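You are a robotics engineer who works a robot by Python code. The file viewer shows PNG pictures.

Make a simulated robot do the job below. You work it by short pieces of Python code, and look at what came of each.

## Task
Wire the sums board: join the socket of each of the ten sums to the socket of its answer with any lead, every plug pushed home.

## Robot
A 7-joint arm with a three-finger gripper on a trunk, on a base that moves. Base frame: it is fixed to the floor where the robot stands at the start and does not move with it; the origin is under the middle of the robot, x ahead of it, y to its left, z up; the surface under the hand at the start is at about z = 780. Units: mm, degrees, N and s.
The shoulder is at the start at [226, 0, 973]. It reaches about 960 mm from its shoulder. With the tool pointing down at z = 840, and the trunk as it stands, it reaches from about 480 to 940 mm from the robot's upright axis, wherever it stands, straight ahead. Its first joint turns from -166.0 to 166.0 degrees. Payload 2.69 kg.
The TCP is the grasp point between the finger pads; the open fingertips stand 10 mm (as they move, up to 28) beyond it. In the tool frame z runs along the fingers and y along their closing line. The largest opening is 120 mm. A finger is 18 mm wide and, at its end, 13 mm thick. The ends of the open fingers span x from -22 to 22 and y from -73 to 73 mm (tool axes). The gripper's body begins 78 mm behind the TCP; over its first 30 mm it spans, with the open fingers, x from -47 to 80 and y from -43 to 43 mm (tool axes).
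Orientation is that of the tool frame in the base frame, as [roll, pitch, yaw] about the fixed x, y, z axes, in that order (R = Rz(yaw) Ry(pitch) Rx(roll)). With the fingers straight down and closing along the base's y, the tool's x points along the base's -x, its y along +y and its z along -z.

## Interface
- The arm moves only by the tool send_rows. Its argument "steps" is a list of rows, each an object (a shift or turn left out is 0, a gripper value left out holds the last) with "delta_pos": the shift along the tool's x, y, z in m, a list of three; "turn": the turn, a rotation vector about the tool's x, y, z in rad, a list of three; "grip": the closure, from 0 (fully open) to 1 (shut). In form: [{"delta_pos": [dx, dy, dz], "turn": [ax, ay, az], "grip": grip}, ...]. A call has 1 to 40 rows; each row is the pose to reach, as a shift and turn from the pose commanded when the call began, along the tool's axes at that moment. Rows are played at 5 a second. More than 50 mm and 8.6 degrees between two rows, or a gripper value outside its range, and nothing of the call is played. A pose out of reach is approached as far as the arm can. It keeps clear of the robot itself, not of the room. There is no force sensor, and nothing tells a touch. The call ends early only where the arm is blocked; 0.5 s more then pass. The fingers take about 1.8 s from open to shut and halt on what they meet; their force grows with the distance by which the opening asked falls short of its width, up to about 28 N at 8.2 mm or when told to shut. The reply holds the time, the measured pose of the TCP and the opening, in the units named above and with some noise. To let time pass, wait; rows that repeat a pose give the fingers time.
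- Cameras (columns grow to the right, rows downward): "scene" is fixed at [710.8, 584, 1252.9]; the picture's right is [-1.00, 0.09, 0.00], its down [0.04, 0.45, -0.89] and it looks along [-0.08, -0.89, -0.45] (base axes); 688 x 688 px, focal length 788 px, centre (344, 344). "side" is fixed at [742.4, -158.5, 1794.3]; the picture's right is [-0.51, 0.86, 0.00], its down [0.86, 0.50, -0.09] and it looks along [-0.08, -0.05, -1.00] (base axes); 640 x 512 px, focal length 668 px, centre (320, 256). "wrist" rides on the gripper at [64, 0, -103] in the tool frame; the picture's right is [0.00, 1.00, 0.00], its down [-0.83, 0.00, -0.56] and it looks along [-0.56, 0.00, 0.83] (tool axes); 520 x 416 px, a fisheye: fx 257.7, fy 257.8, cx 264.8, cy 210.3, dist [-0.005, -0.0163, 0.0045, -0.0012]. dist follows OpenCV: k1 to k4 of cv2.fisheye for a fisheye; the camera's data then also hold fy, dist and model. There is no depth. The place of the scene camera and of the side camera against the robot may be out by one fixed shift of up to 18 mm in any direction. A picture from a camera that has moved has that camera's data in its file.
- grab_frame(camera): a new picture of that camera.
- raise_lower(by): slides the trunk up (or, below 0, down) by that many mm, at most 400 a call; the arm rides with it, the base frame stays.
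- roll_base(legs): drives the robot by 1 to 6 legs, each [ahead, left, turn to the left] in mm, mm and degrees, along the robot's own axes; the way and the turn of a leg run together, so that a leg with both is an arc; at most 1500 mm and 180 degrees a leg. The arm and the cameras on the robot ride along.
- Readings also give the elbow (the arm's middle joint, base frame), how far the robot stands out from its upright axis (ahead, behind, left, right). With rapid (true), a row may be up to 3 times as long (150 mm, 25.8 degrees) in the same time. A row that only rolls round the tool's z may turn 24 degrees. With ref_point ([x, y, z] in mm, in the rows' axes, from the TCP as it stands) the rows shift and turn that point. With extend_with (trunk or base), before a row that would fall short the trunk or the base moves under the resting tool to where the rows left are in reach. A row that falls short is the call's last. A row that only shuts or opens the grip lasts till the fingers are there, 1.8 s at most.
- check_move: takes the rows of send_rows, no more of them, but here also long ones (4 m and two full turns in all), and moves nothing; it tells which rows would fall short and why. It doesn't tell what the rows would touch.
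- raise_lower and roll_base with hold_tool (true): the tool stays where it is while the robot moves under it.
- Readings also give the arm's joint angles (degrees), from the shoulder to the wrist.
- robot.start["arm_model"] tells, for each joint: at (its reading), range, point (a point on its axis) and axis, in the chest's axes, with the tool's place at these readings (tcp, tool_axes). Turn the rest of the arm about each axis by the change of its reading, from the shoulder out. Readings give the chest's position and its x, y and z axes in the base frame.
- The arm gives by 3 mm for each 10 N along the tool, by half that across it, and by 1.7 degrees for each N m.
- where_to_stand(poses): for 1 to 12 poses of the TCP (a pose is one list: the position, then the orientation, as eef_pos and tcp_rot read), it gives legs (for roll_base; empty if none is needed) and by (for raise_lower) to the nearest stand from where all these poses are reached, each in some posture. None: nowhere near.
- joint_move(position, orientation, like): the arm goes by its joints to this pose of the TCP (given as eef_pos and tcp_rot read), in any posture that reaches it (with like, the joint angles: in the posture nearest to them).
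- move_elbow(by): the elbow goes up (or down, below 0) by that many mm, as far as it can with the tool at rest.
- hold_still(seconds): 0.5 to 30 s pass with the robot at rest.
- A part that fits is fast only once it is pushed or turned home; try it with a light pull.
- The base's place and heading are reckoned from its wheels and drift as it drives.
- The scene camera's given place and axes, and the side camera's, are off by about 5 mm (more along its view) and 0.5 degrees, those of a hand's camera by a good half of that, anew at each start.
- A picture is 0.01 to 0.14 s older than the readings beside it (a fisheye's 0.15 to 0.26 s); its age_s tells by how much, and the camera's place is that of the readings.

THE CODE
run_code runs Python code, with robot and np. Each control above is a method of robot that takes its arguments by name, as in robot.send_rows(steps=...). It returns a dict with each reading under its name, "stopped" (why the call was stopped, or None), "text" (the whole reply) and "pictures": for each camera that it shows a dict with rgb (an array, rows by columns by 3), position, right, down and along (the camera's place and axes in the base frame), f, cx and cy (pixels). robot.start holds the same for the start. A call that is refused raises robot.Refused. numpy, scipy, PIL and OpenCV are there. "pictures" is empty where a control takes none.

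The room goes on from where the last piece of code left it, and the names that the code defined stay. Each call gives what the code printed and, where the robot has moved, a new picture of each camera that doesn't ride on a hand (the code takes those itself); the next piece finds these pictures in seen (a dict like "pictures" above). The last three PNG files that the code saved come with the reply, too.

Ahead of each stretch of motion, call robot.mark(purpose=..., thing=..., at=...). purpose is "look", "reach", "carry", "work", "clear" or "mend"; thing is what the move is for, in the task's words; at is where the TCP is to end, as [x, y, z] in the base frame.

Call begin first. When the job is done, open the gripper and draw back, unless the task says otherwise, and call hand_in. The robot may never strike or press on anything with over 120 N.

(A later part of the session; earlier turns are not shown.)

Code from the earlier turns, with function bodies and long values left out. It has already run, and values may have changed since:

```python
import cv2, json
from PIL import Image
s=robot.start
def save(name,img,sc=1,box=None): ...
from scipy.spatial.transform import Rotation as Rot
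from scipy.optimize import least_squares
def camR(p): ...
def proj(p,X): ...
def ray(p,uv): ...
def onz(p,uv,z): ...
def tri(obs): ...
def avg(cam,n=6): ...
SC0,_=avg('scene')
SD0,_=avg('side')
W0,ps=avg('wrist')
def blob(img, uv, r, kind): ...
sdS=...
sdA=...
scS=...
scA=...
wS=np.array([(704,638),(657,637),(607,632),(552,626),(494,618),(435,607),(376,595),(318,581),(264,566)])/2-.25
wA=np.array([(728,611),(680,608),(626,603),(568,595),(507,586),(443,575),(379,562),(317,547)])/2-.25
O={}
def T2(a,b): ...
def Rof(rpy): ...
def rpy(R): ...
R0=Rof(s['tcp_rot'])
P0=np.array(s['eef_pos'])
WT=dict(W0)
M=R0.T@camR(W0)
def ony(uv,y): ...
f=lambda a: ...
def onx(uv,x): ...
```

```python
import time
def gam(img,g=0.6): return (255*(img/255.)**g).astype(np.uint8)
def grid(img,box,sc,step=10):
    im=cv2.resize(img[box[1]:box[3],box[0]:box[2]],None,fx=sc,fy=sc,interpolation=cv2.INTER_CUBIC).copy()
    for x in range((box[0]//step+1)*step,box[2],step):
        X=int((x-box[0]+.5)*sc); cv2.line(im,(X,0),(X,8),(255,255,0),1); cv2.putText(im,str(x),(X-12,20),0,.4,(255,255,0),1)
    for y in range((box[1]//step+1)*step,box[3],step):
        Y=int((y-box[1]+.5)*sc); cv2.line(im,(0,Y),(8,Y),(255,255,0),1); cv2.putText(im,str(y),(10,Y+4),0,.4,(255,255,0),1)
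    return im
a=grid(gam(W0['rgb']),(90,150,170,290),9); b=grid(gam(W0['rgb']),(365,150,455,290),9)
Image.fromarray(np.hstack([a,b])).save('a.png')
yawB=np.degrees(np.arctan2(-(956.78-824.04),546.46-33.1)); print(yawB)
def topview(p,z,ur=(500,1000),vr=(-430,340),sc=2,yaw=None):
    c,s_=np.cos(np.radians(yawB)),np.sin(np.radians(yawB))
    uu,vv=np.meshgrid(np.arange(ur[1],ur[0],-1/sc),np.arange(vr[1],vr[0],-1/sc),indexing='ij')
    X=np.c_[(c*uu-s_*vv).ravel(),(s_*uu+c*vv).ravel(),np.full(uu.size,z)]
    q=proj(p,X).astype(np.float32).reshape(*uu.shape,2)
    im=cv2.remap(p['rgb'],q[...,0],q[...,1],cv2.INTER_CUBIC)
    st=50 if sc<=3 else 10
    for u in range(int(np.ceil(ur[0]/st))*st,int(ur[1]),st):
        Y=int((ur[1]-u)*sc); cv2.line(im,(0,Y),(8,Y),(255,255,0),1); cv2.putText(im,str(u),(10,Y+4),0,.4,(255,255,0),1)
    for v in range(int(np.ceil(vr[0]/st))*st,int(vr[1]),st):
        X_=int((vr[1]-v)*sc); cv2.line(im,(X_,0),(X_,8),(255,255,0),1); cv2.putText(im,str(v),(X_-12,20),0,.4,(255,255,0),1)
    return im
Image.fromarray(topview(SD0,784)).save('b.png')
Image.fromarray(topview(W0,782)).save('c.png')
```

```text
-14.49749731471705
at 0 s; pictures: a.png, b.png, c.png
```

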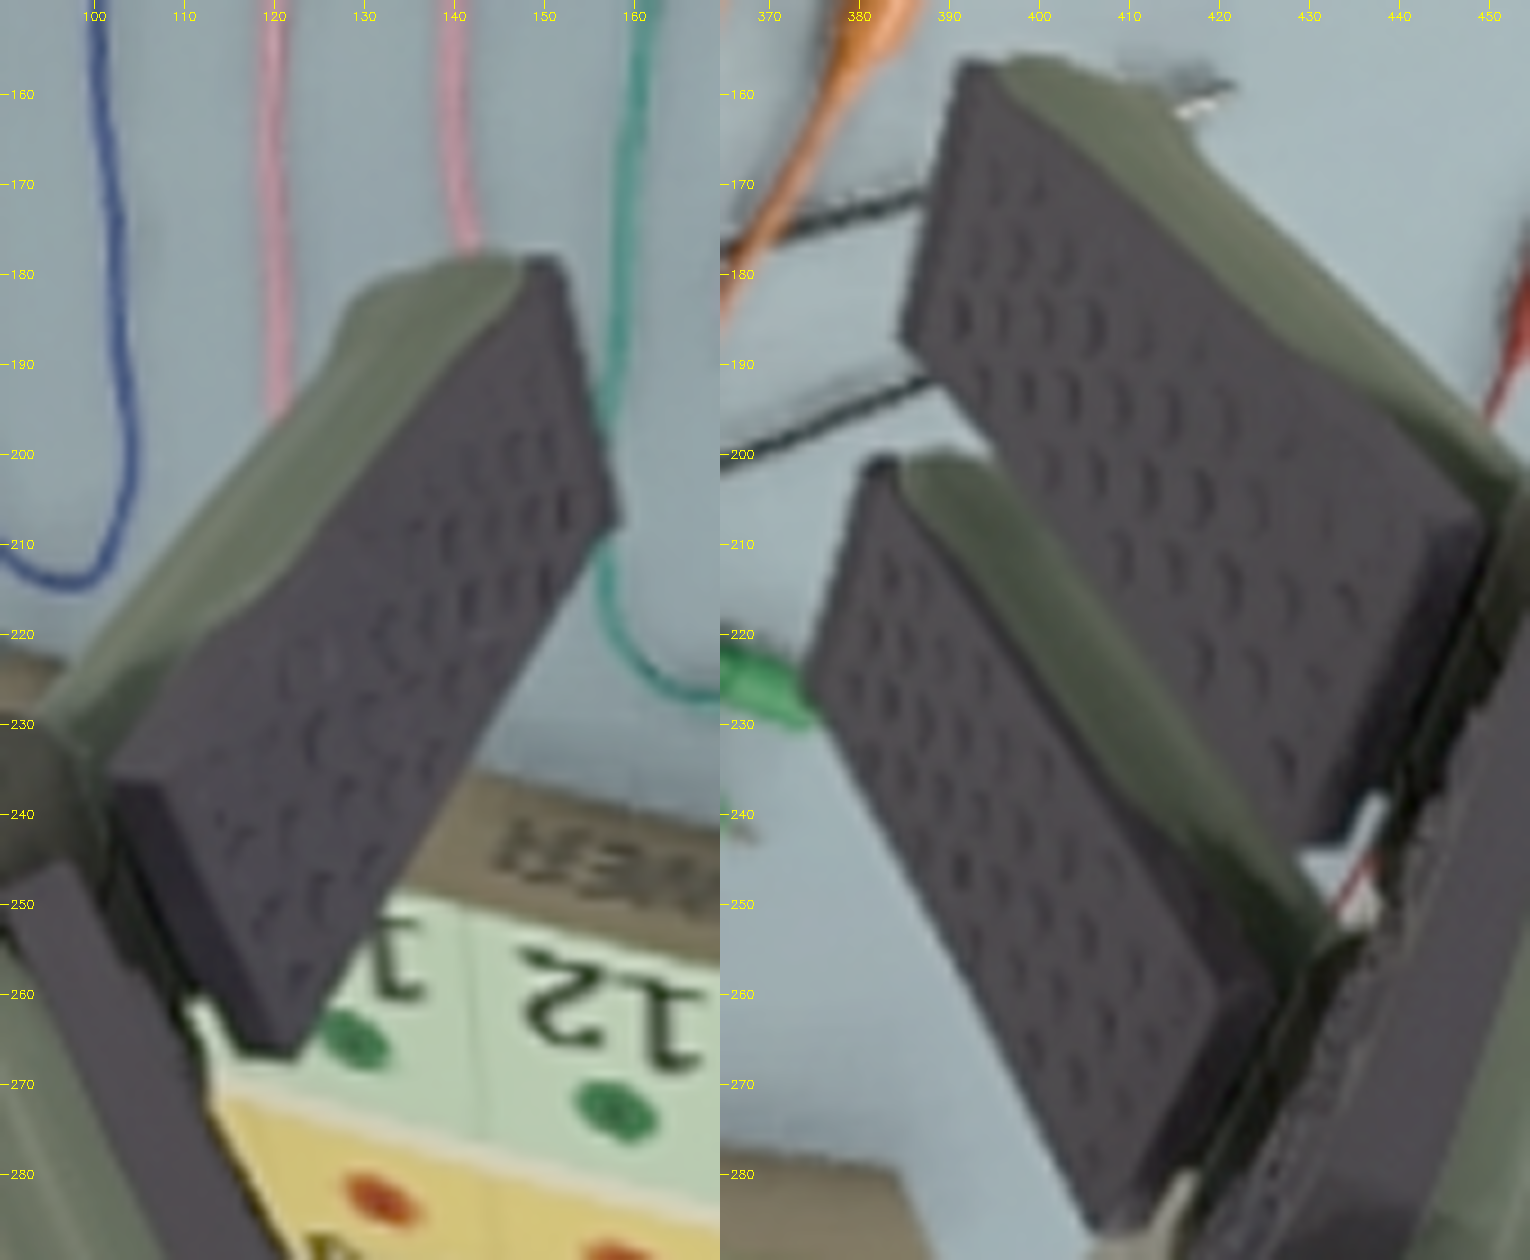

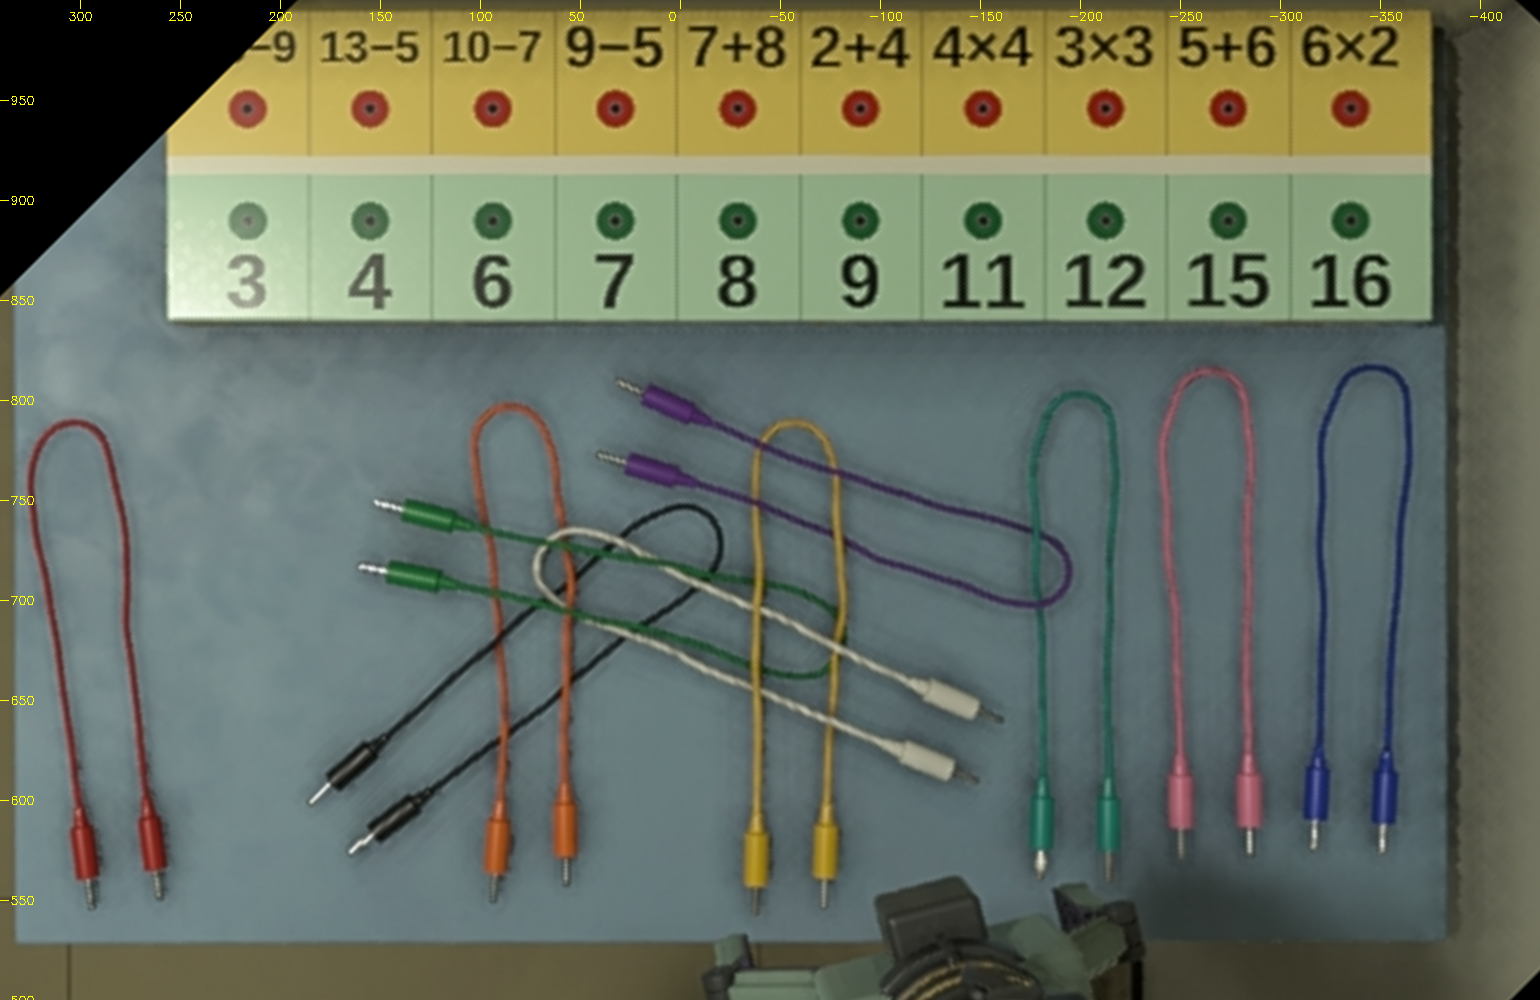

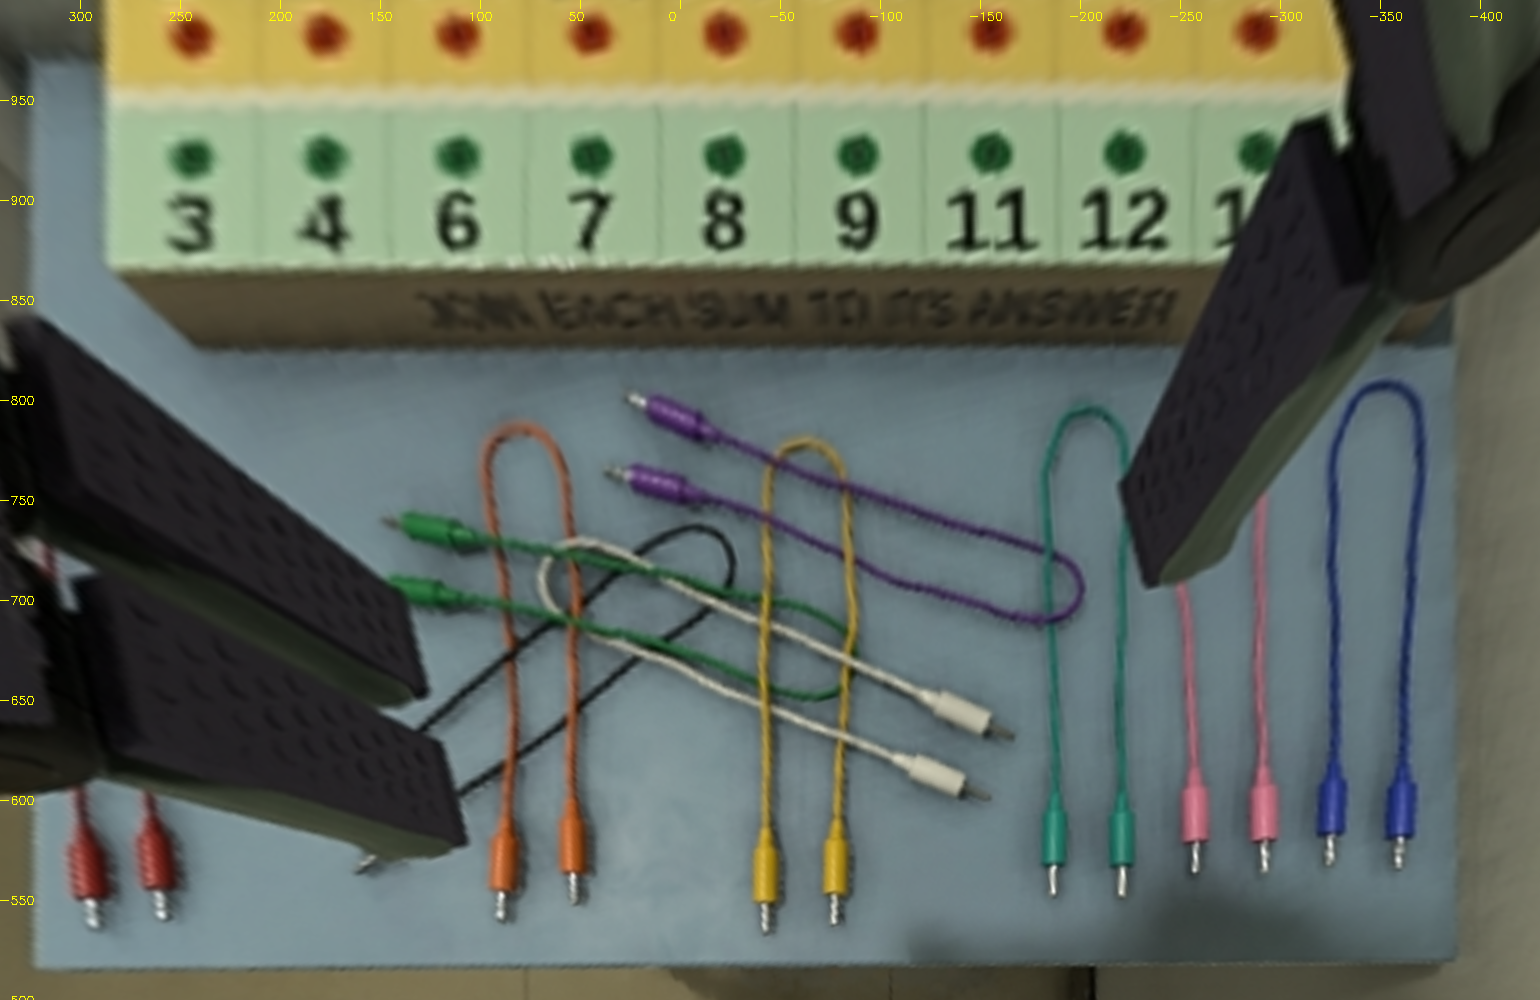

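```python
CP0=np.array([64,0,-103.]); 
al=np.array([-.5554,0,.8315]); al/=np.linalg.norm(al); rt=np.array([0,1.,0]); CR0=np.array([rt,np.cross(al,rt),al]).T
def mkcam(P,R,base=W0):
    p={k:base[k] for k in ('f','fy','cx','cy','dist','model') if k in base}; p['position']=np.array(P,float); p['right'],p['down'],p['along']=R.T; return p
fo=[((9,-1,0),(151.4,177.9)),((-9,-1,0),(158.6,207.3)),((-9,-1,1),(122.5,267.5)),((9,-1,1),(106.9,236.5)),
    ((22,1,0),(391.4,155.9)),((4,1,0),(384.4,187.1)),((-4,1,0),(380.9,200.2)),((-22,1,0),(373.7,225.7)),((-22,1,1),(406.2,286.5)),((-4,1,1),(419.5,260)),((4,1,1),(428.7,243.7)),((22,1,1),(444.5,207))]
def res(x,show=False):
    c=mkcam(CP0+x[:3],Rot.from_rotvec(np.radians(x[3:6])).as_matrix()@CR0); r=[]
    for (X,sy,b),uv in fo:
        XX={9:x[8],-9:-x[8],22:x[9]+x[8],4:x[9]-x[8],-4:-x[9]+x[8],-22:-x[9]-x[8]}[X]
        e=proj(c,[XX,60*sy,x[6] if b==0 else x[7]])[0]-uv; r+=list(e/.5)
        if show: print(X,sy,b,e)
    return np.r_[r,x[:3]/3,x[3:6]/.3,(x[6]-9.5)/1.5]
o=least_squares(res,[0,0,0,0,0,0,10,-38,9,13]); print(o.x); res(o.x,True)
c_,s_=np.cos(np.radians(yawB)),np.sin(np.radians(yawB))
RB=np.array([[c_,-s_,0],[s_,c_,0],[0,0,1]])   # board axes u,v,z in base
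def B(u,v,z): return RB@np.array([u,v,z],float)
def toB(P): return np.asarray(P)@RB
for uv in [(188,260),(186,200),(170,50),(167,5)]:
    print(uv,ray(SC0,uv))
```

```text
[ -3.03  -3.21   1.83  -0.24   0.63  -0.22   9.04 -37.81   8.44  12.71]
9 -1 0 [-0.32  0.21]
-9 -1 0 [-1.05 -0.95]
-9 -1 1 [-0.09  1.15]
9 -1 1 [ 1.13 -0.61]
22 1 0 [0.23 0.07]
4 1 0 [ 0.5  -1.14]
-4 1 0 [ 0.46 -0.17]
-22 1 0 [ 0.65 -0.25]
-22 1 1 [0.04 1.12]
-4 1 1 [0.83 0.16]
4 1 1 [-0.81  0.23]
22 1 1 [-1.41 -0.12]
(188, 260) [[ 0.11 -0.93 -0.34]]
(186, 200) [[ 0.11 -0.96 -0.27]]
(170, 50) [[ 0.11 -0.99 -0.1 ]]
(167, 5) [[ 0.11 -0.99 -0.06]]
at 0 s; pictures: none, as the robot has not moved
```

```python
from scipy.spatial.transform import Slerp
def Rz(a): return Rot.from_euler('z',a,degrees=True).as_matrix()
def Ry(a): return Rot.from_euler('y',a,degrees=True).as_matrix()
def Rx(a): return Rot.from_euler('x',a,degrees=True).as_matrix()
def HR(psi,beta=0,roll=0):
    "psi: heading of the hand relative to the board's u axis; beta: forward tilt; roll: lean about the heading"
    return Rz(yawB+psi)@Rx(roll)@Ry(-beta)@np.diag([-1.,1,-1])
ST=dict(P=np.array([526.8,-228.,1010.]),R=np.diag([-1.,1,-1]),g=0.0)
LOG=[]; last=s
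def G(w): return float(np.clip(1-w/120,0,1))
def ang(A,B_): return np.degrees(np.linalg.norm(Rot.from_matrix(A.T@B_).as_rotvec()))
def plan(wps,v=180,w=32,blend=35,nmin=2,start=None):
    "wps: list of (P,R,grip); rounded corners, eased in and out"
    st=start or ST
    Ps=[st['P']];Rs=[st['R']];gs=[st['g']]
    for P,R,g in wps:
        Ps.append(np.array(P,float) if P is not None else Ps[-1]); Rs.append(R if R is not None else Rs[-1]); gs.append(g if g is not None else gs[-1])
    d=[max(np.linalg.norm(Ps[i+1]-Ps[i]),ang(Rs[i],Rs[i+1])*v/w,1e-3) for i in range(len(wps))]
    S=np.r_[0,np.cumsum(d)]; L=S[-1]; sl=Slerp(S,Rot.from_matrix(np.array(Rs))); Ps=np.array(Ps)
    def lin(t): t=float(np.clip(t,0,L)); return np.array([np.interp(t,S,Ps[:,k]) for k in range(3)]),sl(t).as_matrix()
    def at(t):
        for i in range(1,len(S)-1):
            b=min(blend,d[i-1]*.5,d[i]*.5)
            if abs(t-S[i])<b:
                q=(t-S[i]+b)/(2*b); (p0,r0),(p2,r2)=lin(S[i]-b),lin(S[i]+b)
                P=(1-q)**2*p0+2*q*(1-q)*Ps[i]+q*q*p2
                rv=(1-q)**2*Rot.from_matrix(Rs[i].T@r0).as_rotvec()+q*q*Rot.from_matrix(Rs[i].T@r2).as_rotvec()
                return P,Rs[i]@Rot.from_rotvec(rv).as_matrix()
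        return lin(t)
    ta=min(0.8,L/v); T=L/v+ta; n=max(nmin,int(np.ceil(T*5))); fr=ta/T
    tt=np.linspace(0,1,2001); sp=np.minimum(1,np.minimum(tt,1-tt)/fr); sp=sp*sp*(3-2*sp); cs=np.cumsum(sp); cs/=cs[-1]
    out=[]
    for k in range(1,n+1):
        t=L*np.interp(k/n,tt,cs); P,R=at(t); out.append((P,R,float(np.interp(t,S,gs))))
    return out
def torows(poses):
    return [dict(delta_pos=[float(x) for x in (P-ST['P'])@ST['R']/1000],turn=[float(x) for x in Rot.from_matrix(ST['R'].T@R).as_rotvec()],grip=float(np.clip(g,0,1))) for P,R,g in poses]
def play(poses,quiet=False):
    global last
    for i in range(0,len(poses),40):
        ch=poses[i:i+40]
        r=robot.send_rows(steps=torows(ch)); last=r
        ST['P'],ST['R'],ST['g']=ch[-1]
        e=np.array(r['eef_pos'])-ST['P']; er=np.degrees(Rot.from_matrix(Rof(r['tcp_rot'])@ST['R'].T).as_rotvec())
        LOG.append(dict(P=ST['P'],R=ST['R'],g=ST['g'],r={k:v for k,v in r.items() if k!='pictures'}))
        if not quiet: print('t',r['time_s'],'n',len(ch),'cmdB',toB(ST['P']),'errB',toB(e),'rot',toB(er),'w',r['width'],'q',np.round(r['joint angles']),'chest z',r['chest position'][2])
        if r['stopped']: print('STOPPED',r['stopped'],r['text']); raise RuntimeError('stopped')
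    return r
def chk(poses):
    k=max(1,int(np.ceil(len(poses)/40))); ps=poses[::-1][::k][::-1]
    return robot.check_move(steps=torows(ps))['text']
def mark(pu,th,P): robot.mark(purpose=pu,thing=th,at=[float(x) for x in P])
PICS=[]
def wpic(n=3):
    ps=[robot.grab_frame(camera='wrist')['pictures']['wrist'] for _ in range(n)]
    p=dict(ps[-1]); p['all']=[q['rgb'] for q in ps]; p['rgb']=np.mean([q['rgb'].astype(float) for q in ps],0).round().astype(np.uint8)
    p['Pc'],p['Rc']=ST['P'].copy(),ST['R'].copy(); p['Pe'],p['Re']=np.array(last['eef_pos']),Rof(last['tcp_rot']); p['w']=last['width']; p['q']=last['joint angles']
    p['poss']=np.array([q['position'] for q in ps])
    PICS.append(p); return p
W0.update(Pc=ST['P'].copy(),Rc=ST['R'].copy(),Pe=P0,Re=R0,w=119.8,q=s['joint angles']); PICS.append(W0)
tgt=B(618,297,780+28+55); Rt=HR(6)
ps=plan([(B(615,280,930),Rt,G(30)),(tgt,Rt,G(20))])
print(len(ps),chk(ps))
```

```text
17 every row is in reach
at 0 s; pictures: scene, side
```

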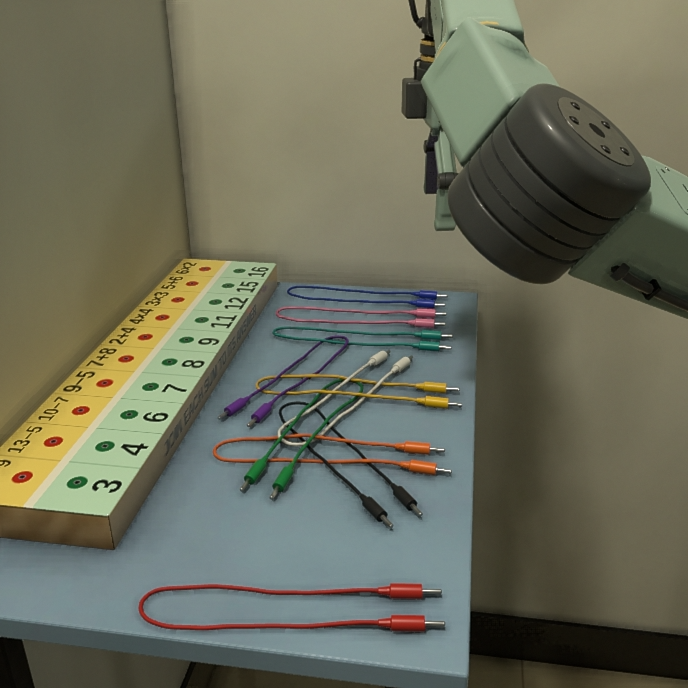

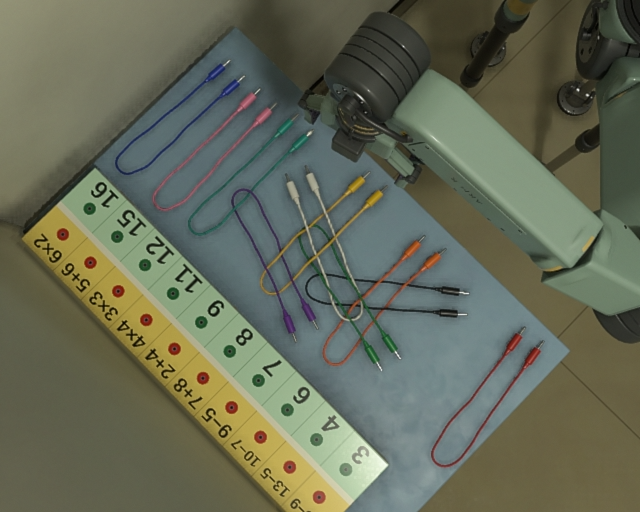

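```python
mark('reach','red lead, first plug',tgt)
r=play(ps); print(r['text'])
p=wpic(4)
print((p['poss']-p['Pc'])@p['Rc'], np.degrees(Rot.from_matrix(p['Rc'].T@camR(p)@CR0.T).as_rotvec()))
save('a.png',gam(p['rgb'],.8),2.5)
```

```text
t 4.1 n 17 cmdB [618. 297. 863.] errB [-1.09  0.72 -0.3 ] rot [ 0.28  0.23 -0.1 ] w 20.0 q [-71.  99.  78. 107.  78.  99. 150.] chest z 971.8
time_s: 4.1
eef_pos: [671.8, 133.8, 862.7]
tcp_rot: [179.7, -0.2, 171.4]
width: 20.0
joint angles: [-71.2, 98.9, 77.9, 107.3, 77.8, 99.0, 150.4]
elbow: [372.8, 324.2, 1033.5]
joints allow a turn about the tool's z of: [20.0, -190.0]
trunk travel left (down, up): [-550.0, 63.0]
robot x, y, heading: [1.3, 1.1, -0.2]
stands out: [725.0, 306.0, 393.0, 306.0]
chest position: [126.6, 0.1, 971.8]
chest axes: [[1.0, 0.0, -0.0001], [0.0, 1.0, 0.0001], [0.0001, -0.0001, 1.0]]
[[  63.95   -0.19 -103.8 ]
 [  63.95   -0.19 -103.8 ]
 [  63.95   -0.19 -103.8 ]
 [  63.95   -0.19 -103.8 ]] [-0.12  0.11 -0.35]
at 4 s; pictures: scene, side, a.png
```

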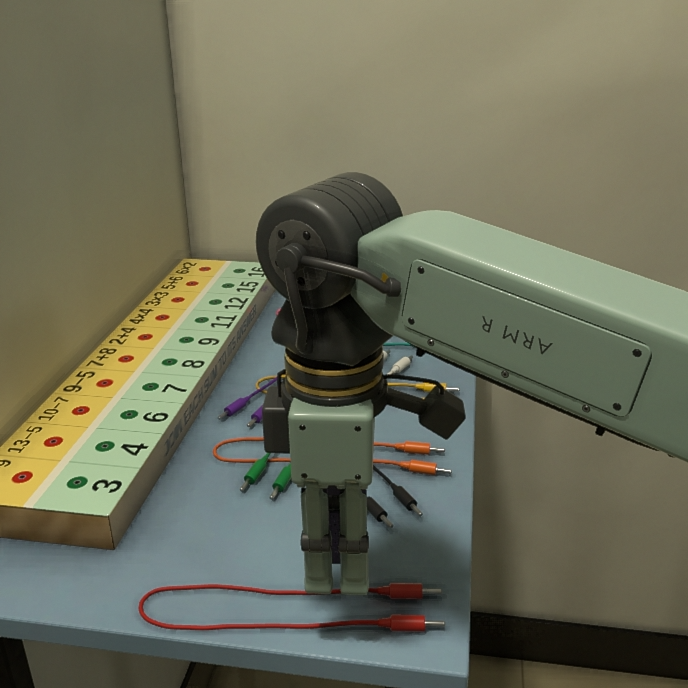

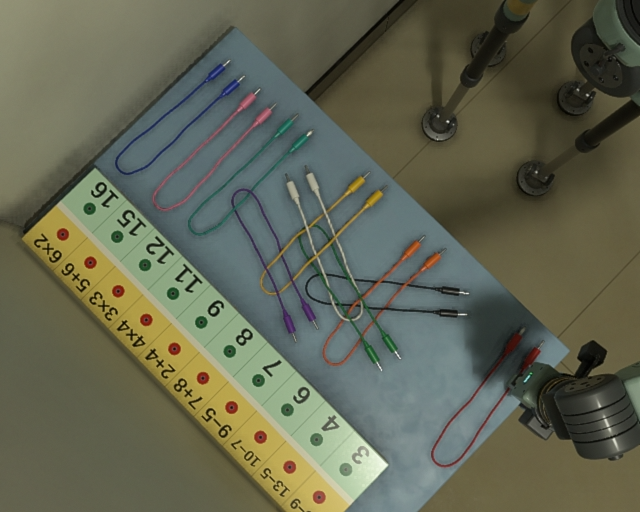

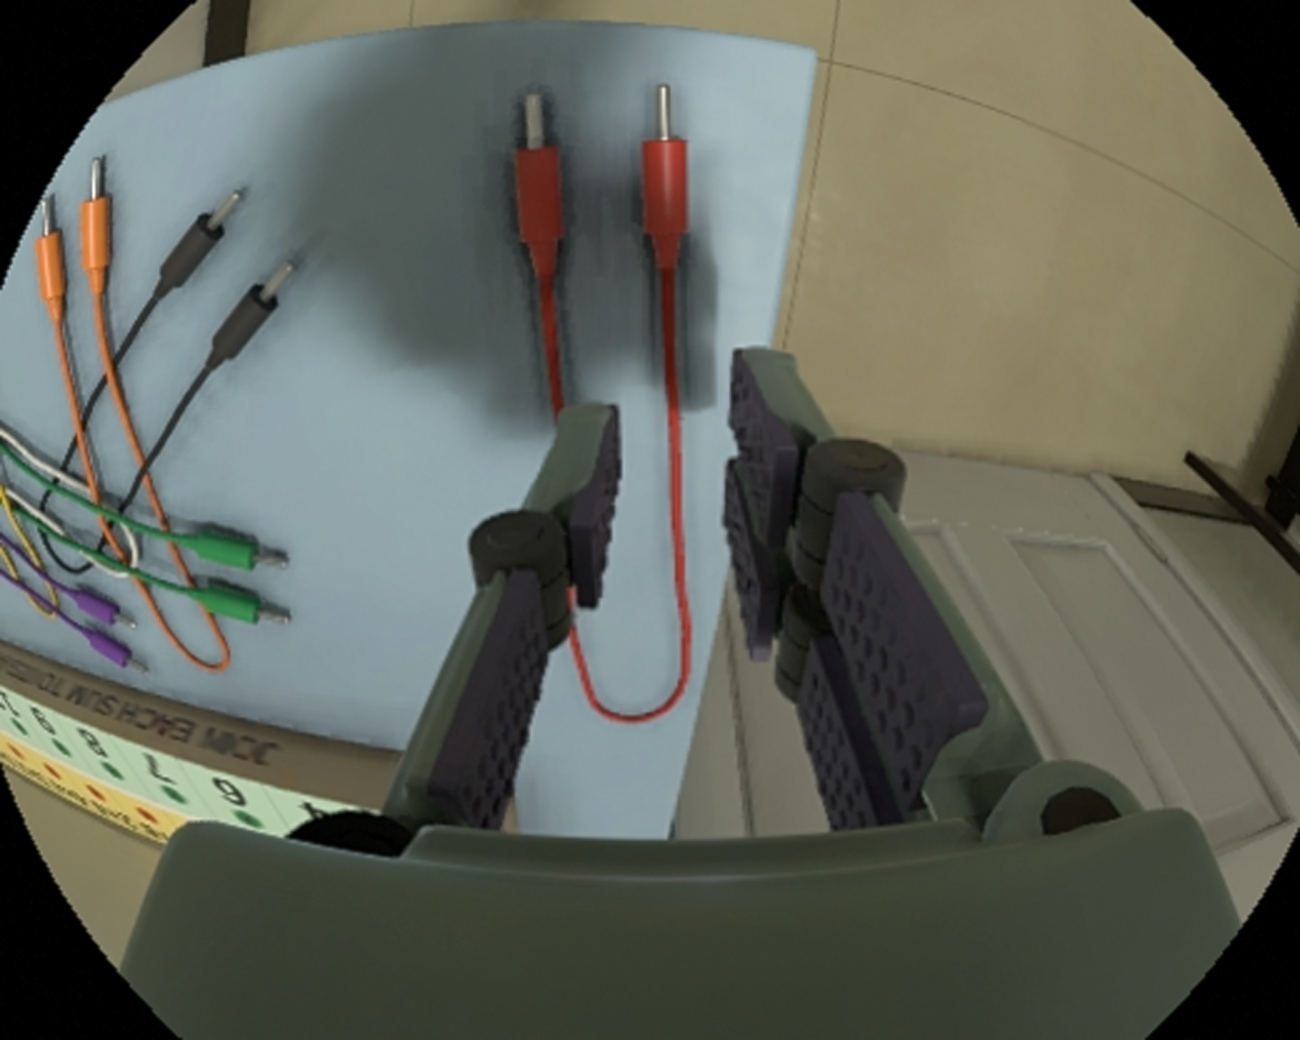

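```python
from scipy.ndimage import map_coordinates, gaussian_filter1d
DIM=dict(pin=16.,body=26.,boot=10.,r=6.,rp=2.)
def unit(v): v=np.asarray(v,float); return v/np.linalg.norm(v)
def frame(cam,tip,a):
    c=cam['position']-(tip+a*29); e2=c-a*(c@a); D=np.linalg.norm(e2); e2/=D; return np.cross(a,e2),e2,D,c@a
def samples(cam,tip,a,pin=True):
    "(part, fraction along, angle) of silhouette points, and a 3-D outward direction for each"
    e1,e2,D,ca=frame(cam,tip,a); out=[]
    al=np.arcsin(DIM['r']/D)
    for f in np.linspace(.1,.9,9):
        for sg in (0,1): out.append(('b',f,al if sg==0 else np.pi-al,'side'))
    for f in (0,1):
        cz=(cam['position']-(tip+a*(DIM['pin']+f*DIM['body'])))@a
        facing=(cz>0)==(f==1); sg=-1 if facing else 1
        for t in ((25,35,45,55,62) if f==0 else (22,30,38,45)):
            for tt in (t,180-t): out.append(('b',f,sg*np.radians(tt),'cap'))
    if pin:
        hid=(DIM['r'])*max(ca+29-16,0)/D
        for s_ in np.linspace(2,14,7):
            if s_<16-hid-.5:
                for tt in (0,np.pi): out.append(('p',s_/16,tt,'side'))
        for k in range(3): out.append(('t',0,(k-1)*.3,'tip'))
    return out
def spts(cam,tip,a,sm,dim=None):
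    d=dim or DIM; e1,e2,D,ca=frame(cam,tip,a); X=[]
    for part,f,t,k in sm:
        if part=='b': X.append(tip+a*(d['pin']+f*d['body'])+d['r']*(np.cos(t)*e1+np.sin(t)*e2))
        elif part=='p': X.append(tip+a*f*d['pin']+d['rp']*(np.cos(t)*e1))
        else:
            vd=unit(cam['position']-tip); m=unit(-a+vd*(a@vd)); X.append(tip+a*1.4+1.4*m+e1*t*2)
    return np.array(X)
def snorm(cam,tip,a,sm):
    q=proj(cam,spts(cam,tip,a,sm)); N=[]
    qa=proj(cam,spts(cam,tip+a*.2,a,sm)); qt=proj(cam,spts(cam,tip,a,[(p_,f,t+.02,k) for p_,f,t,k in sm]))
    cb=proj(cam,[tip+a*29,tip+a*8])
    for i,(part,f,t,k) in enumerate(sm):
        if k=='tip': n=-unit(qa[i]-q[i])
        else:
            tg=unit(qa[i]-q[i]) if k=='side' else unit(qt[i]-q[i]); n=np.array([tg[1],-tg[0]])
            if n@(q[i]-cb[0 if part=='b' else 1])<0: n=-n
        N.append(n)
    return q,np.array(N)
def lab(p):
    if 'lab' not in p:
        L=cv2.cvtColor(p['rgb'].astype(np.float32)/255,cv2.COLOR_RGB2LAB); L[...,0]*=.7; p['lab']=L
    return p['lab']
def edges(p,q,N,rng):
    L=lab(p); ts=np.arange(-rng-1,rng+1.01,.1)
    xy=q[:,None,:]+N[:,None,:]*ts[None,:,None]
    V=np.stack([map_coordinates(L[...,c],[xy[...,1],xy[...,0]],order=1,mode='nearest') for c in range(3)],-1)
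    g=np.linalg.norm(gaussian_filter1d(V,5,axis=1,order=1,mode='nearest'),axis=2)*10
    i=(g*np.exp(-.5*(ts/(rng*1.0))**2)*(np.abs(ts)<=rng)).argmax(1); off=[]
    for j,k in enumerate(i):
        while 0<k<len(ts)-1 and max(g[j,k-1],g[j,k+1])>g[j,k]: k+=1 if g[j,k+1]>g[j,k-1] else -1
        off.append(ts[k])
    off=np.array(off); return q+N*off[:,None],g[np.arange(len(q)),i]*(np.abs(off)<rng+.5)
def dirB(az,el): return RB@np.array([np.cos(np.radians(el))*np.cos(np.radians(az)),np.cos(np.radians(el))*np.sin(np.radians(az)),np.sin(np.radians(el))])
def fitplug(views,x0,unpack,prior=lambda x:[],rngs=(4,2.5,1.5,1.2),pin=True,mask=None):
    "views: [(cam,picture)]"
    x=np.array(x0,float)
    for rg in rngs:
        tip,a=unpack(x); E=[]
        for cam,p in views:
            sm=samples(cam,tip,a,pin); q,N=snorm(cam,tip,a,sm)
            sc=np.linalg.norm(proj(cam,tip+a*29+frame(cam,tip,a)[0])-proj(cam,tip+a*29))
            e,g=edges(p,q,N,min(rg,4.5*sc)); w=np.clip(g/6,0,1)*np.array([1 if m[0]=='b' else (.5 if sc>1.3 else 0) for m in sm])
            if mask is not None: w=w*mask(q,sm)
            E.append((cam,sm,e,N,w))
        def rs(x):
            t,a=unpack(x)
            return np.concatenate([w*((proj(cam,spts(cam,t,a,sm))-e)*N).sum(1)/.3 for cam,sm,e,N,w in E]+[np.array(prior(x),float)])
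        o=least_squares(rs,x,loss='soft_l1' if rg>2 else 'cauchy',f_scale=1.5); x=o.x
    return x,E,float(np.median(np.abs(o.fun))*.3)
def drawplug(im,cam,tip,a,box,sc,col=(255,255,0)):
    e1,e2,D,ca=frame(cam,tip,a); th=np.linspace(0,2*np.pi,32)
    for s0,s1,r0,r1 in ((0,16,2,2),(16,42,6,6),(42,52,3.5,2.5)):
        X=np.vstack([tip+a*s_+r*(np.outer(np.cos(th),e1)+np.outer(np.sin(th),e2)) for s_,r in ((s0,r0),(s1,r1))])
        q=((proj(cam,X)-box[:2]+.5)*sc-.5).astype(np.float32)
        cv2.polylines(im,[np.round(cv2.convexHull(q)*16).astype(np.int32)],True,col,1,cv2.LINE_AA,4)
def crop(p,cam,X,half,sc,g=.8):
    c=proj(cam,X)[0].round().astype(int); H,W=p['rgb'].shape[:2]
    x0=int(np.clip(c[0]-half,0,W-2*half)); y0=int(np.clip(c[1]-half,0,H-2*half)); box=np.array([x0,y0,x0+2*half,y0+2*half])
    return cv2.resize(gam(p['rgb'][box[1]:box[3],box[0]:box[2]],g),None,fx=sc,fy=sc,interpolation=cv2.INTER_CUBIC),box
def tile(ims,n):
    h=max(i.shape[0] for i in ims); w=max(i.shape[1] for i in ims); out=np.zeros((h*int(np.ceil(len(ims)/n)),w*n,3),np.uint8)
    for k,i in enumerate(ims): out[k//n*h:k//n*h+i.shape[0],k%n*w:k%n*w+i.shape[1]]=i
    return out
# rough plug places from the side camera's top view: (tip px),(boot px)
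tv=lambda X,Y:np.array([1000-Y/2,340-X/2])
PL0=dict(red_a=((92,908),(79,806)),red_b=((159,899),(147,797)),black_a=((308,803),(384,737)),black_b=((349,853),(432,792)),orange_a=((493,901),(501,797)),orange_b=((566,885),(565,782)),
 green_a=((375,503),(473,526)),green_b=((358,567),(458,584)),purple_a=((617,382),(714,422)),purple_b=((597,455),(697,484)),yellow_a=((756,914),(757,812)),yellow_b=((823,908),(828,803)),
 white_a=((1003,720),(907,682)),white_b=((978,780),(882,743)),teal_a=((1041,877),(1043,775)),teal_b=((1108,879),(1109,776)),pink_a=((1181,857),(1180,755)),pink_b=((1250,856),(1247,753)),blue_a=((1313,849),(1319,746)),blue_b=((1382,852),(1388,750)))
def flat(z): return lambda x:(B(x[0],x[1],z),dirB(x[2],0))
FIT={}; ims=[]
W1=PICS[1]
for n,(t,b) in PL0.items():
    t,b=tv(*t),tv(*b); az=np.degrees(np.arctan2(*(b-t)[::-1]))
    x,E,er=fitplug([(SD0,SD0)],[t[0],t[1],az],flat(788),rngs=(2,1.5,1.2)); FIT[n]=dict(side=(x,E))
    im,box=crop(SD0,SD0,flat(788)(x)[0]+29*flat(788)(x)[1],22,5); drawplug(im,SD0,*flat(788)(x),box,5); ims.append(im)
    print(n,x,round(er,2))
Image.fromarray(tile(ims,7)).save('a.png')
```

```text
red_a [546.77 291.15  11.71] 0.17
red_b [551.33 257.22  12.07] 0.19
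black_a [599.   185.4  -49.37] 0.19
black_b [574.21 165.46 -52.82] 0.2
orange_a [549.43  95.5   -7.93] 0.17
orange_b [557.47  55.62   3.95] 0.21
green_a [ 749.21  153.35 -103.75] 0.11
green_b [ 717.73  161.13 -101.38] 0.11
purple_a [ 808.92   32.92 -112.35] 0.11
purple_b [ 774.13   41.8  -108.59] 0.09
yellow_a [542.62 -36.94  -1.32] 0.21
yellow_b [546.63 -70.88  -2.38] 0.2
white_a [ 638.3  -160.93   64.59] 0.23
white_b [ 608.45 -148.76   65.9 ] 0.2
teal_a [ 560.7  -178.97   -1.61] 0.08
teal_b [ 560.14 -213.36    0.38] 0.11
pink_a [ 571.25 -249.2     0.27] 0.2
pink_b [ 571.78 -283.41    0.53] 0.12
blue_a [ 575.35 -315.26   -2.78] 0.28
blue_b [ 573.59 -347.97   -5.02] 0.21
at 4 s; pictures: a.png
```

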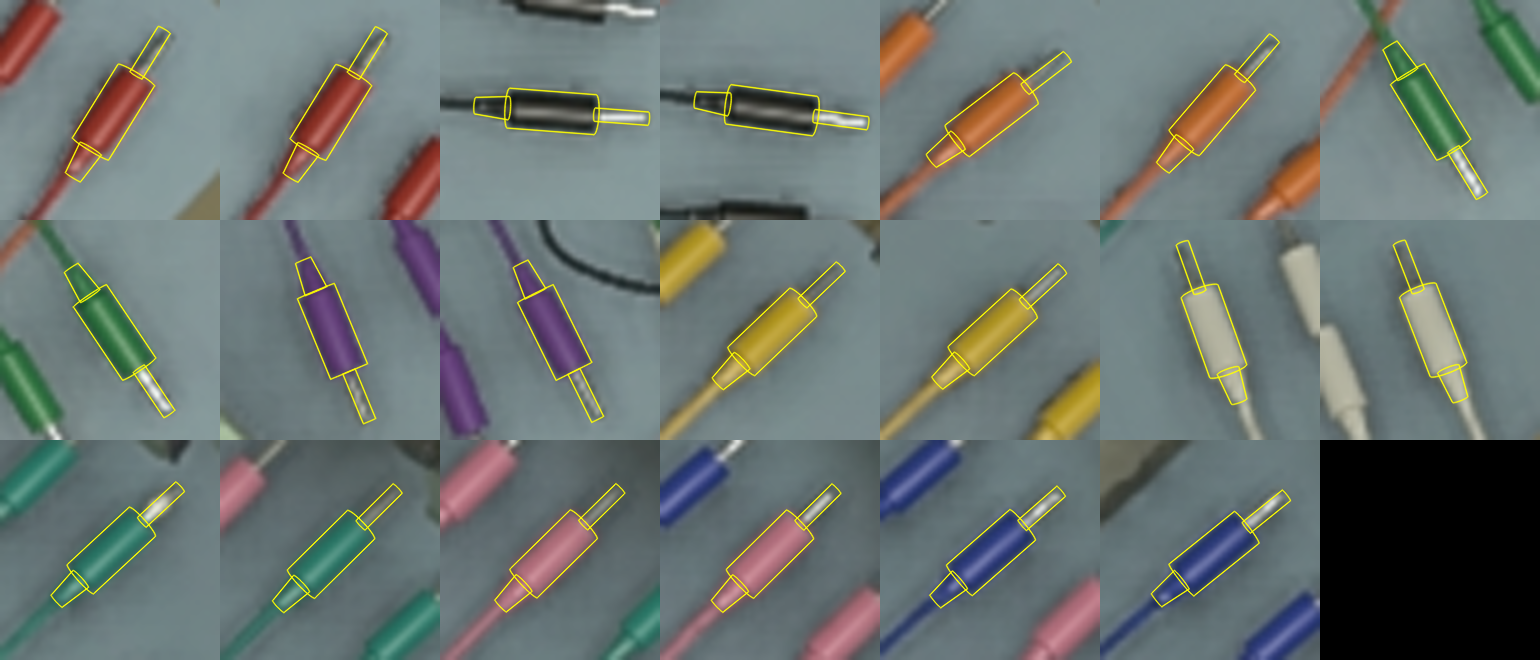

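```python
from scipy.sparse import lil_matrix
rv=lambda d:Rot.from_rotvec(np.radians(d)).as_matrix()
PAR=dict(side=np.zeros(6),scene=np.zeros(6),he=np.array([-3.03,-3.21,1.83,-.24,.63,-.22]),board=np.array([872.,205.,0.,819.,58.9,54.]),tz=np.array([780.]),dim=np.array([16,26,6,2.]),fing=np.array([9.04,-37.8,8.44,12.7]))
def fixcam(n,par=None):
    x=(par or PAR)[n]; b=SD0 if n=='side' else SC0
    return mkcam(b['position']+x[:3],rv(x[3:])@camR(b),b)
def toolcam(par=None):
    x=(par or PAR)['he']; return mkcam(CP0+x[:3],rv(x[3:])@CR0)
def toolpose(p):
    "mean of the two pose readings and the command"
    Rr=camR(p)@CR0.T; Pr=p['position']-Rr@CP0
    R=Rot.from_matrix([Rr,p['Re'],p['Rc']]).mean().as_matrix()
    return (p['position']-R@CP0+p['Pe']+p['Pc'])/3,R
def wcam(p,par=None):
    par=par or PAR
    if 'tp' not in p: p['tp']=toolpose(p)
    P,R=p['tp']; e=par.get('e%d'%p['id'],np.zeros(6)) if 'id' in p else np.zeros(6)
    P=P+e[:3]; R=rv(e[3:])@R; x=par['he']
    return mkcam(P+R@(CP0+x[:3]),R@rv(x[3:])@CR0)
def sock(k,i,par=None):
    u0,v0,yw,z,sp,gap=(par or PAR)['board']
    d=Rz(yw)@np.array([gap if k=='S' else 0,-sp*(i-4.5),0]); return B(u0+d[0],v0-58.9*4.5+d[1],z)
for i,p in enumerate(PICS): p['id']=i
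def getcam(v,par): return fixcam(v,par) if isinstance(v,str) else wcam(PICS[v],par)
SOBS={}
for (nm,k,i),uv in O.items(): SOBS.setdefault(0 if nm=='wrist' else nm,{})[(k,i)]=uv
EOBS=[]
def BA(keys,verbose=True):
    sizes=[len(PAR[k]) for k in keys]; off=np.r_[0,np.cumsum(sizes)]
    def un(x): par=dict(PAR); par.update({k:x[off[j]:off[j+1]] for j,k in enumerate(keys)}); return par
    blocks=[]
    cdeps=lambda v:[v] if isinstance(v,str) else ['he','e%d'%v]
    for v,ob in SOBS.items():
        ks=list(ob); uv=np.array([ob[k] for k in ks])
        blocks.append((('sock',v),cdeps(v)+['board'],lambda par,v=v,ks=ks,uv=uv:((proj(getcam(v,par),[sock(*k,par) for k in ks])-uv)/.25).ravel()))
    for v,n,sm,e,N,w in EOBS:
        def f(par,v=v,n=n,sm=sm,e=e,N=N,w=w):
            cam=getcam(v,par); x=par[n]; d=par['dim']; dim=dict(pin=d[0],body=d[1],r=d[2],rp=d[3])
            return w*((proj(cam,spts(cam,B(x[0],x[1],par['tz'][0]+6),dirB(x[2],0),sm,dim))-e)*N).sum(1)/.8
        blocks.append((('plug',v,n),cdeps(v)+[n,'tz','dim'],f))
    def ff(par):
        c=toolcam(par); x=par['fing']; X=[]
        for (X_,sy,b),uv in fo:
            X.append([{9:x[2],-9:-x[2],22:x[3]+x[2],4:x[3]-x[2],-4:-x[3]+x[2],-22:-x[3]-x[2]}[X_],60*sy,x[b]])
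        return np.r_[((proj(c,X)-np.array([u for _,u in fo]))/.8).ravel(),(x[0]-9.5)/1.]
    blocks.append((('fing',),['he','fing'],ff))
    blocks.append((('pr',),['he','side','scene'],lambda par:np.r_[par['he']/[3,3,3,.4,.4,.4],par['side']/[12,12,12,.5,.5,.5],par['scene']/[12,12,12,.5,.5,.5]]))
    for k in keys:
        if k[0]=='e' and k[1:].isdigit(): blocks.append((('pr',k),[k],lambda par,k=k:par[k]/[.5,.5,.5,.12,.12,.12]))
    x=np.concatenate([PAR[k] for k in keys])
    for it in range(8):
        par=un(x); H=np.eye(len(x))*1e-6; g=np.zeros(len(x)); rs={}
        for nm,deps,f in blocks:
            r0=f(par); rs[nm]=r0; idx=[i for j,k in enumerate(keys) if k in deps for i in range(off[j],off[j+1])]
            if not idx: continue
            J=[]
            for i in idx: x2=x.copy(); x2[i]+=1e-4; J.append((f(un(x2))-r0)/1e-4)
            J=np.array(J).T; w=1/(1+(r0/2)**2) if (nm[0] in('sock','plug') and it>2) else np.ones(len(r0))
            H[np.ix_(idx,idx)]+=J.T@(J*w[:,None]); g[idx]+=J.T@(w*r0)
        x=x-np.linalg.solve(H,g)
    PAR.update(un(x)); sd=np.sqrt(np.diag(np.linalg.inv(H)))
    if verbose:
        for j,k in enumerate(keys):
            if '_' not in k: print(k,PAR[k],'+-',sd[off[j]:off[j+1]])
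    return rs
PAR['e0']=np.zeros(6); PAR['e1']=np.zeros(6)
rs=BA(['side','scene','he','board','fing','e0'])
print({k:round(float(np.std(v)),2) for k,v in rs.items()})
def getedges(v,p,n,x0,z=None):
    cam=getcam(v,PAR); z=z or PAR['tz'][0]+6
    x,E,er=fitplug([(cam,p)],x0,flat(z),rngs=(4,3,2,1.2)); return x,E[0],er
for n in PL0:
    x=FIT[n]['side'][0]; t=flat(788)(x)[0]; t2=toB(onz(fixcam('side'),proj(SD0,t),786)[0]); PAR[n]=np.array([t2[0],t2[1],x[2]])
ims=[]
vis={'side':list(PL0),'scene':list(PL0),0:[n for n in PL0 if n not in('black_a','black_b','green_b')],1:['red_a','red_b','black_a','black_b','orange_a','orange_b','green_a','green_b','purple_a','purple_b']}
EOBS=[]
for v,ns in vis.items():
    p={'side':SD0,'scene':SC0}.get(v) or PICS[v]
    for n in ns:
        x,E,er=getedges(v,p,n,PAR[n]); EOBS.append((v,n)+E[1:])
        if v!='side':
            cam=E[0]; t,a=flat(786)(x); im,box=crop(p,cam,t+26*a,40,2); drawplug(im,cam,t,a,box,2); cv2.putText(im,'%s %.2f'%(v,er),(2,12),0,.4,(255,255,255)); ims.append(im)
Image.fromarray(tile(ims,10)).save('a.png')
```

```text
side [-5.38 -4.14  0.11  0.05  0.18  0.16] +- [6.4  3.44 7.32 0.18 0.36 0.18]
scene [-3.21  3.57 -3.42  0.1  -0.34  0.1 ] +- [4.01 8.87 2.97 0.08 0.15 0.18]
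he [-2.64 -2.77  2.37 -0.11  0.37 -0.09] +- [0.33 0.44 1.03 0.13 0.2  0.15]
board [879.03 203.28   0.17 812.75  59.5   54.33] +- [4.09 1.33 0.18 3.8  0.64 0.6 ]
fing [  9.21 -37.49   8.46  12.73] +- [0.95 1.   0.12 0.15]
e0 [ 0.01  0.    0.01 -0.01 -0.04 -0.02] +- [0.5  0.5  0.5  0.11 0.12 0.11]
{('sock', 'side'): 0.19, ('sock', 'scene'): 0.17, ('sock', 0): 0.3, ('fing',): 0.94, ('pr',): 0.5, ('pr', 'e0'): 0.13}
at 4 s; pictures: a.png
```

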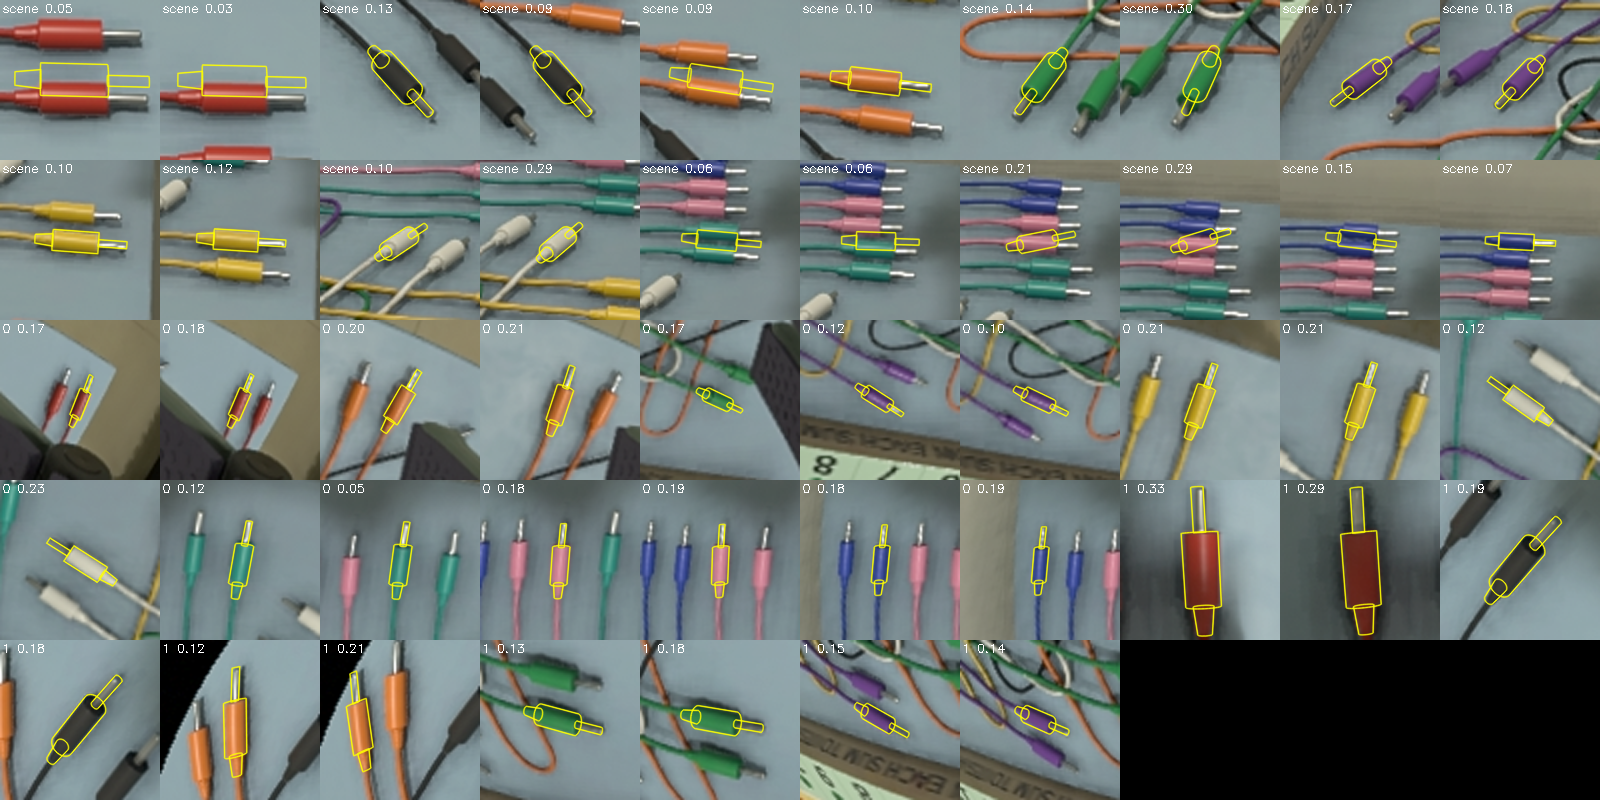

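```python
EOBS=[e for e in EOBS if e[0]!='scene' or e[1] in('yellow_a','yellow_b','orange_b','black_a','black_b','white_a')]
keys=['side','scene','he','board','fing','e0','e1','tz','dim']+list(PL0)
rs=BA(keys,False)
EOBS=[e for e in EOBS if e[0]!='scene']
for n in PL0:
    x,E,er=fitplug([(fixcam('scene'),SC0)],PAR[n],flat(PAR['tz'][0]+6),rngs=(2,1.5,1.2)); EOBS.append(('scene',n)+E[0][1:])
rs=BA(keys)
print({k:round(float(np.std(v)),2) for k,v in rs.items()})
print(PAR['red_a'],PAR['red_b'])
W1=PICS[1]
Image.fromarray(grid(gam(W1['rgb']),(180,20,370,290),5)).save('a.png')
```

```text
side [-11.41  -8.46  -5.2    0.25  -0.12   0.1 ] +- [2.49 1.59 1.73 0.09 0.14 0.09]
scene [-4.73 -5.58 -1.97  0.1  -0.45  0.09] +- [1.18 1.2  1.21 0.03 0.05 0.09]
he [-2.12 -2.55  2.84 -0.   -0.01 -0.08] +- [0.21 0.28 0.99 0.09 0.09 0.1 ]
board [876.61 203.23   0.1  819.26  58.77  53.78] +- [0.82 0.65 0.09 1.18 0.11 0.14]
fing [  9.13 -37.33   8.48  12.77] +- [0.94 0.99 0.12 0.15]
e0 [-0.13  0.08  0.16  0.05 -0.18 -0.03] +- [0.46 0.48 0.42 0.09 0.09 0.08]
e1 [ 0.15 -0.06 -0.15 -0.13  0.07  0.08] +- [0.46 0.48 0.42 0.09 0.09 0.08]
tz [779.92] +- [1.18]
dim [15.69 25.25  5.59  1.5 ] +- [0.44 0.08 0.03 0.19]
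{('sock', 'side'): 0.39, ('sock', 'scene'): 0.24, ('sock', 0): 0.42, ('plug', 'side', 'red_a'): 0.27, ('plug', 'side', 'red_b'): 0.2, ('plug', 'side', 'black_a'): 0.28, ('plug', 'side', 'black_b'): 0.39, ('plug', 'side', 'orange_a'): 0.29, ('plug', 'side', 'orange_b'): 0.26, ('plug', 'side', 'green_a'): 0.37, ('plug', 'side', 'green_b'): 0.41, ('plug', 'side', 'purple_a'): 0.21, ('plug', 'side', 'purple_b'): 0.31, ('plug', 'side', 'yellow_a'): 0.2, ('plug', 'side', 'yellow_b'): 0.18, ('plug', 'side', 'white_a'): 0.28, ('plug', 'side', 'white_b'): 0.19, ('plug', 'side', 'teal_a'): 0.19, ('plug', 'side', 'teal_b'): 0.21, ('plug', 'side', 'pink_a'): 0.21, ('plug', 'side', 'pink_b'): 0.2, ('plug', 'side', 'blue_a'): 0.22, ('plug', 'side', 'blue_b'): 0.23, ('plug', 0, 'red_a'): 0.28, ('plug', 0, 'red_b'): 0.26, ('plug', 0, 'orange_a'): 0.24, ('plug', 0, 'orange_b'): 0.24, ('plug', 0, 'green_a'): 0.27, ('plug', 0, 'purple_a'): 0.31, ('plug', 0, 'purple_b'): 0.27, ('plug', 0, 'yellow_a'): 0.22, ('plug', 0, 'yellow_b'): 0.18, ('plug', 0, 'white_a'): 0.27, ('plug', 0, 'white_b'): 0.19, ('plug', 0, 'teal_a'): 0.37, ('plug', 0, 'teal_b'): 0.43, ('plug', 0, 'pink_a'): 0.34, ('plug', 0, 'pink_b'): 0.31, ('plug', 0, 'blue_a'): 0.23, ('plug', 0, 'blue_b'): 0.25, ('plug', 1, 'red_a'): 0.28, ('plug', 1, 'red_b'): 0.2, ('plug', 1, 'black_a'): 0.19, ('plug', 1, 'black_b'): 0.2, ('plug', 1, 'orange_a'): 0.27, ('plug', 1, 'orange_b'): 0.26, ('plug', 1, 'green_a'): 0.44, ('plug', 1, 'green_b'): 0.52, ('plug', 1, 'purple_a'): 0.33, ('plug', 1, 'purple_b'): 0.38, ('plug', 'scene', 'red_a'): 0.38, ('plug', 'scene', 'red_b'): 0.18, ('plug', 'scene', 'black_a'): 0.14, ('plug', 'scene', 'black_b'): 0.23, ('plug', 'scene', 'orange_a'): 0.29, ('plug', 'scene', 'orange_b'): 0.25, ('plug', 'scene', 'green_a'):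 0.4, ('plug', 'scene', 'green_b'): 0.35, ('plug', 'scene', 'purple_a'): 0.3, ('plug', 'scene', 'purple_b'): 0.29, ('plug', 'scene', 'yellow_a'): 0.34, ('plug', 'scene', 'yellow_b'): 0.26, ('plug', 'scene', 'white_a'): 0.55, ('plug', 'scene', 'white_b'): 0.48, ('plug', 'scene', 'teal_a'): 0.39, ('plug', 'scene', 'teal_b'): 0.45, ('plug', 'scene', 'pink_a'): 0.35, ('plug', 'scene', 'pink_b'): 0.82, ('plug', 'scene', 'blue_a'): 0.6, ('plug', 'scene', 'blue_b'): 0.56, ('fing',): 1.06, ('pr',): 0.5, ('pr', 'e0'): 0.63, ('pr', 'e1'): 0.59}
[538.69 285.54   8.53] [543.2  252.46   7.79]
at 4 s; pictures: a.png
```

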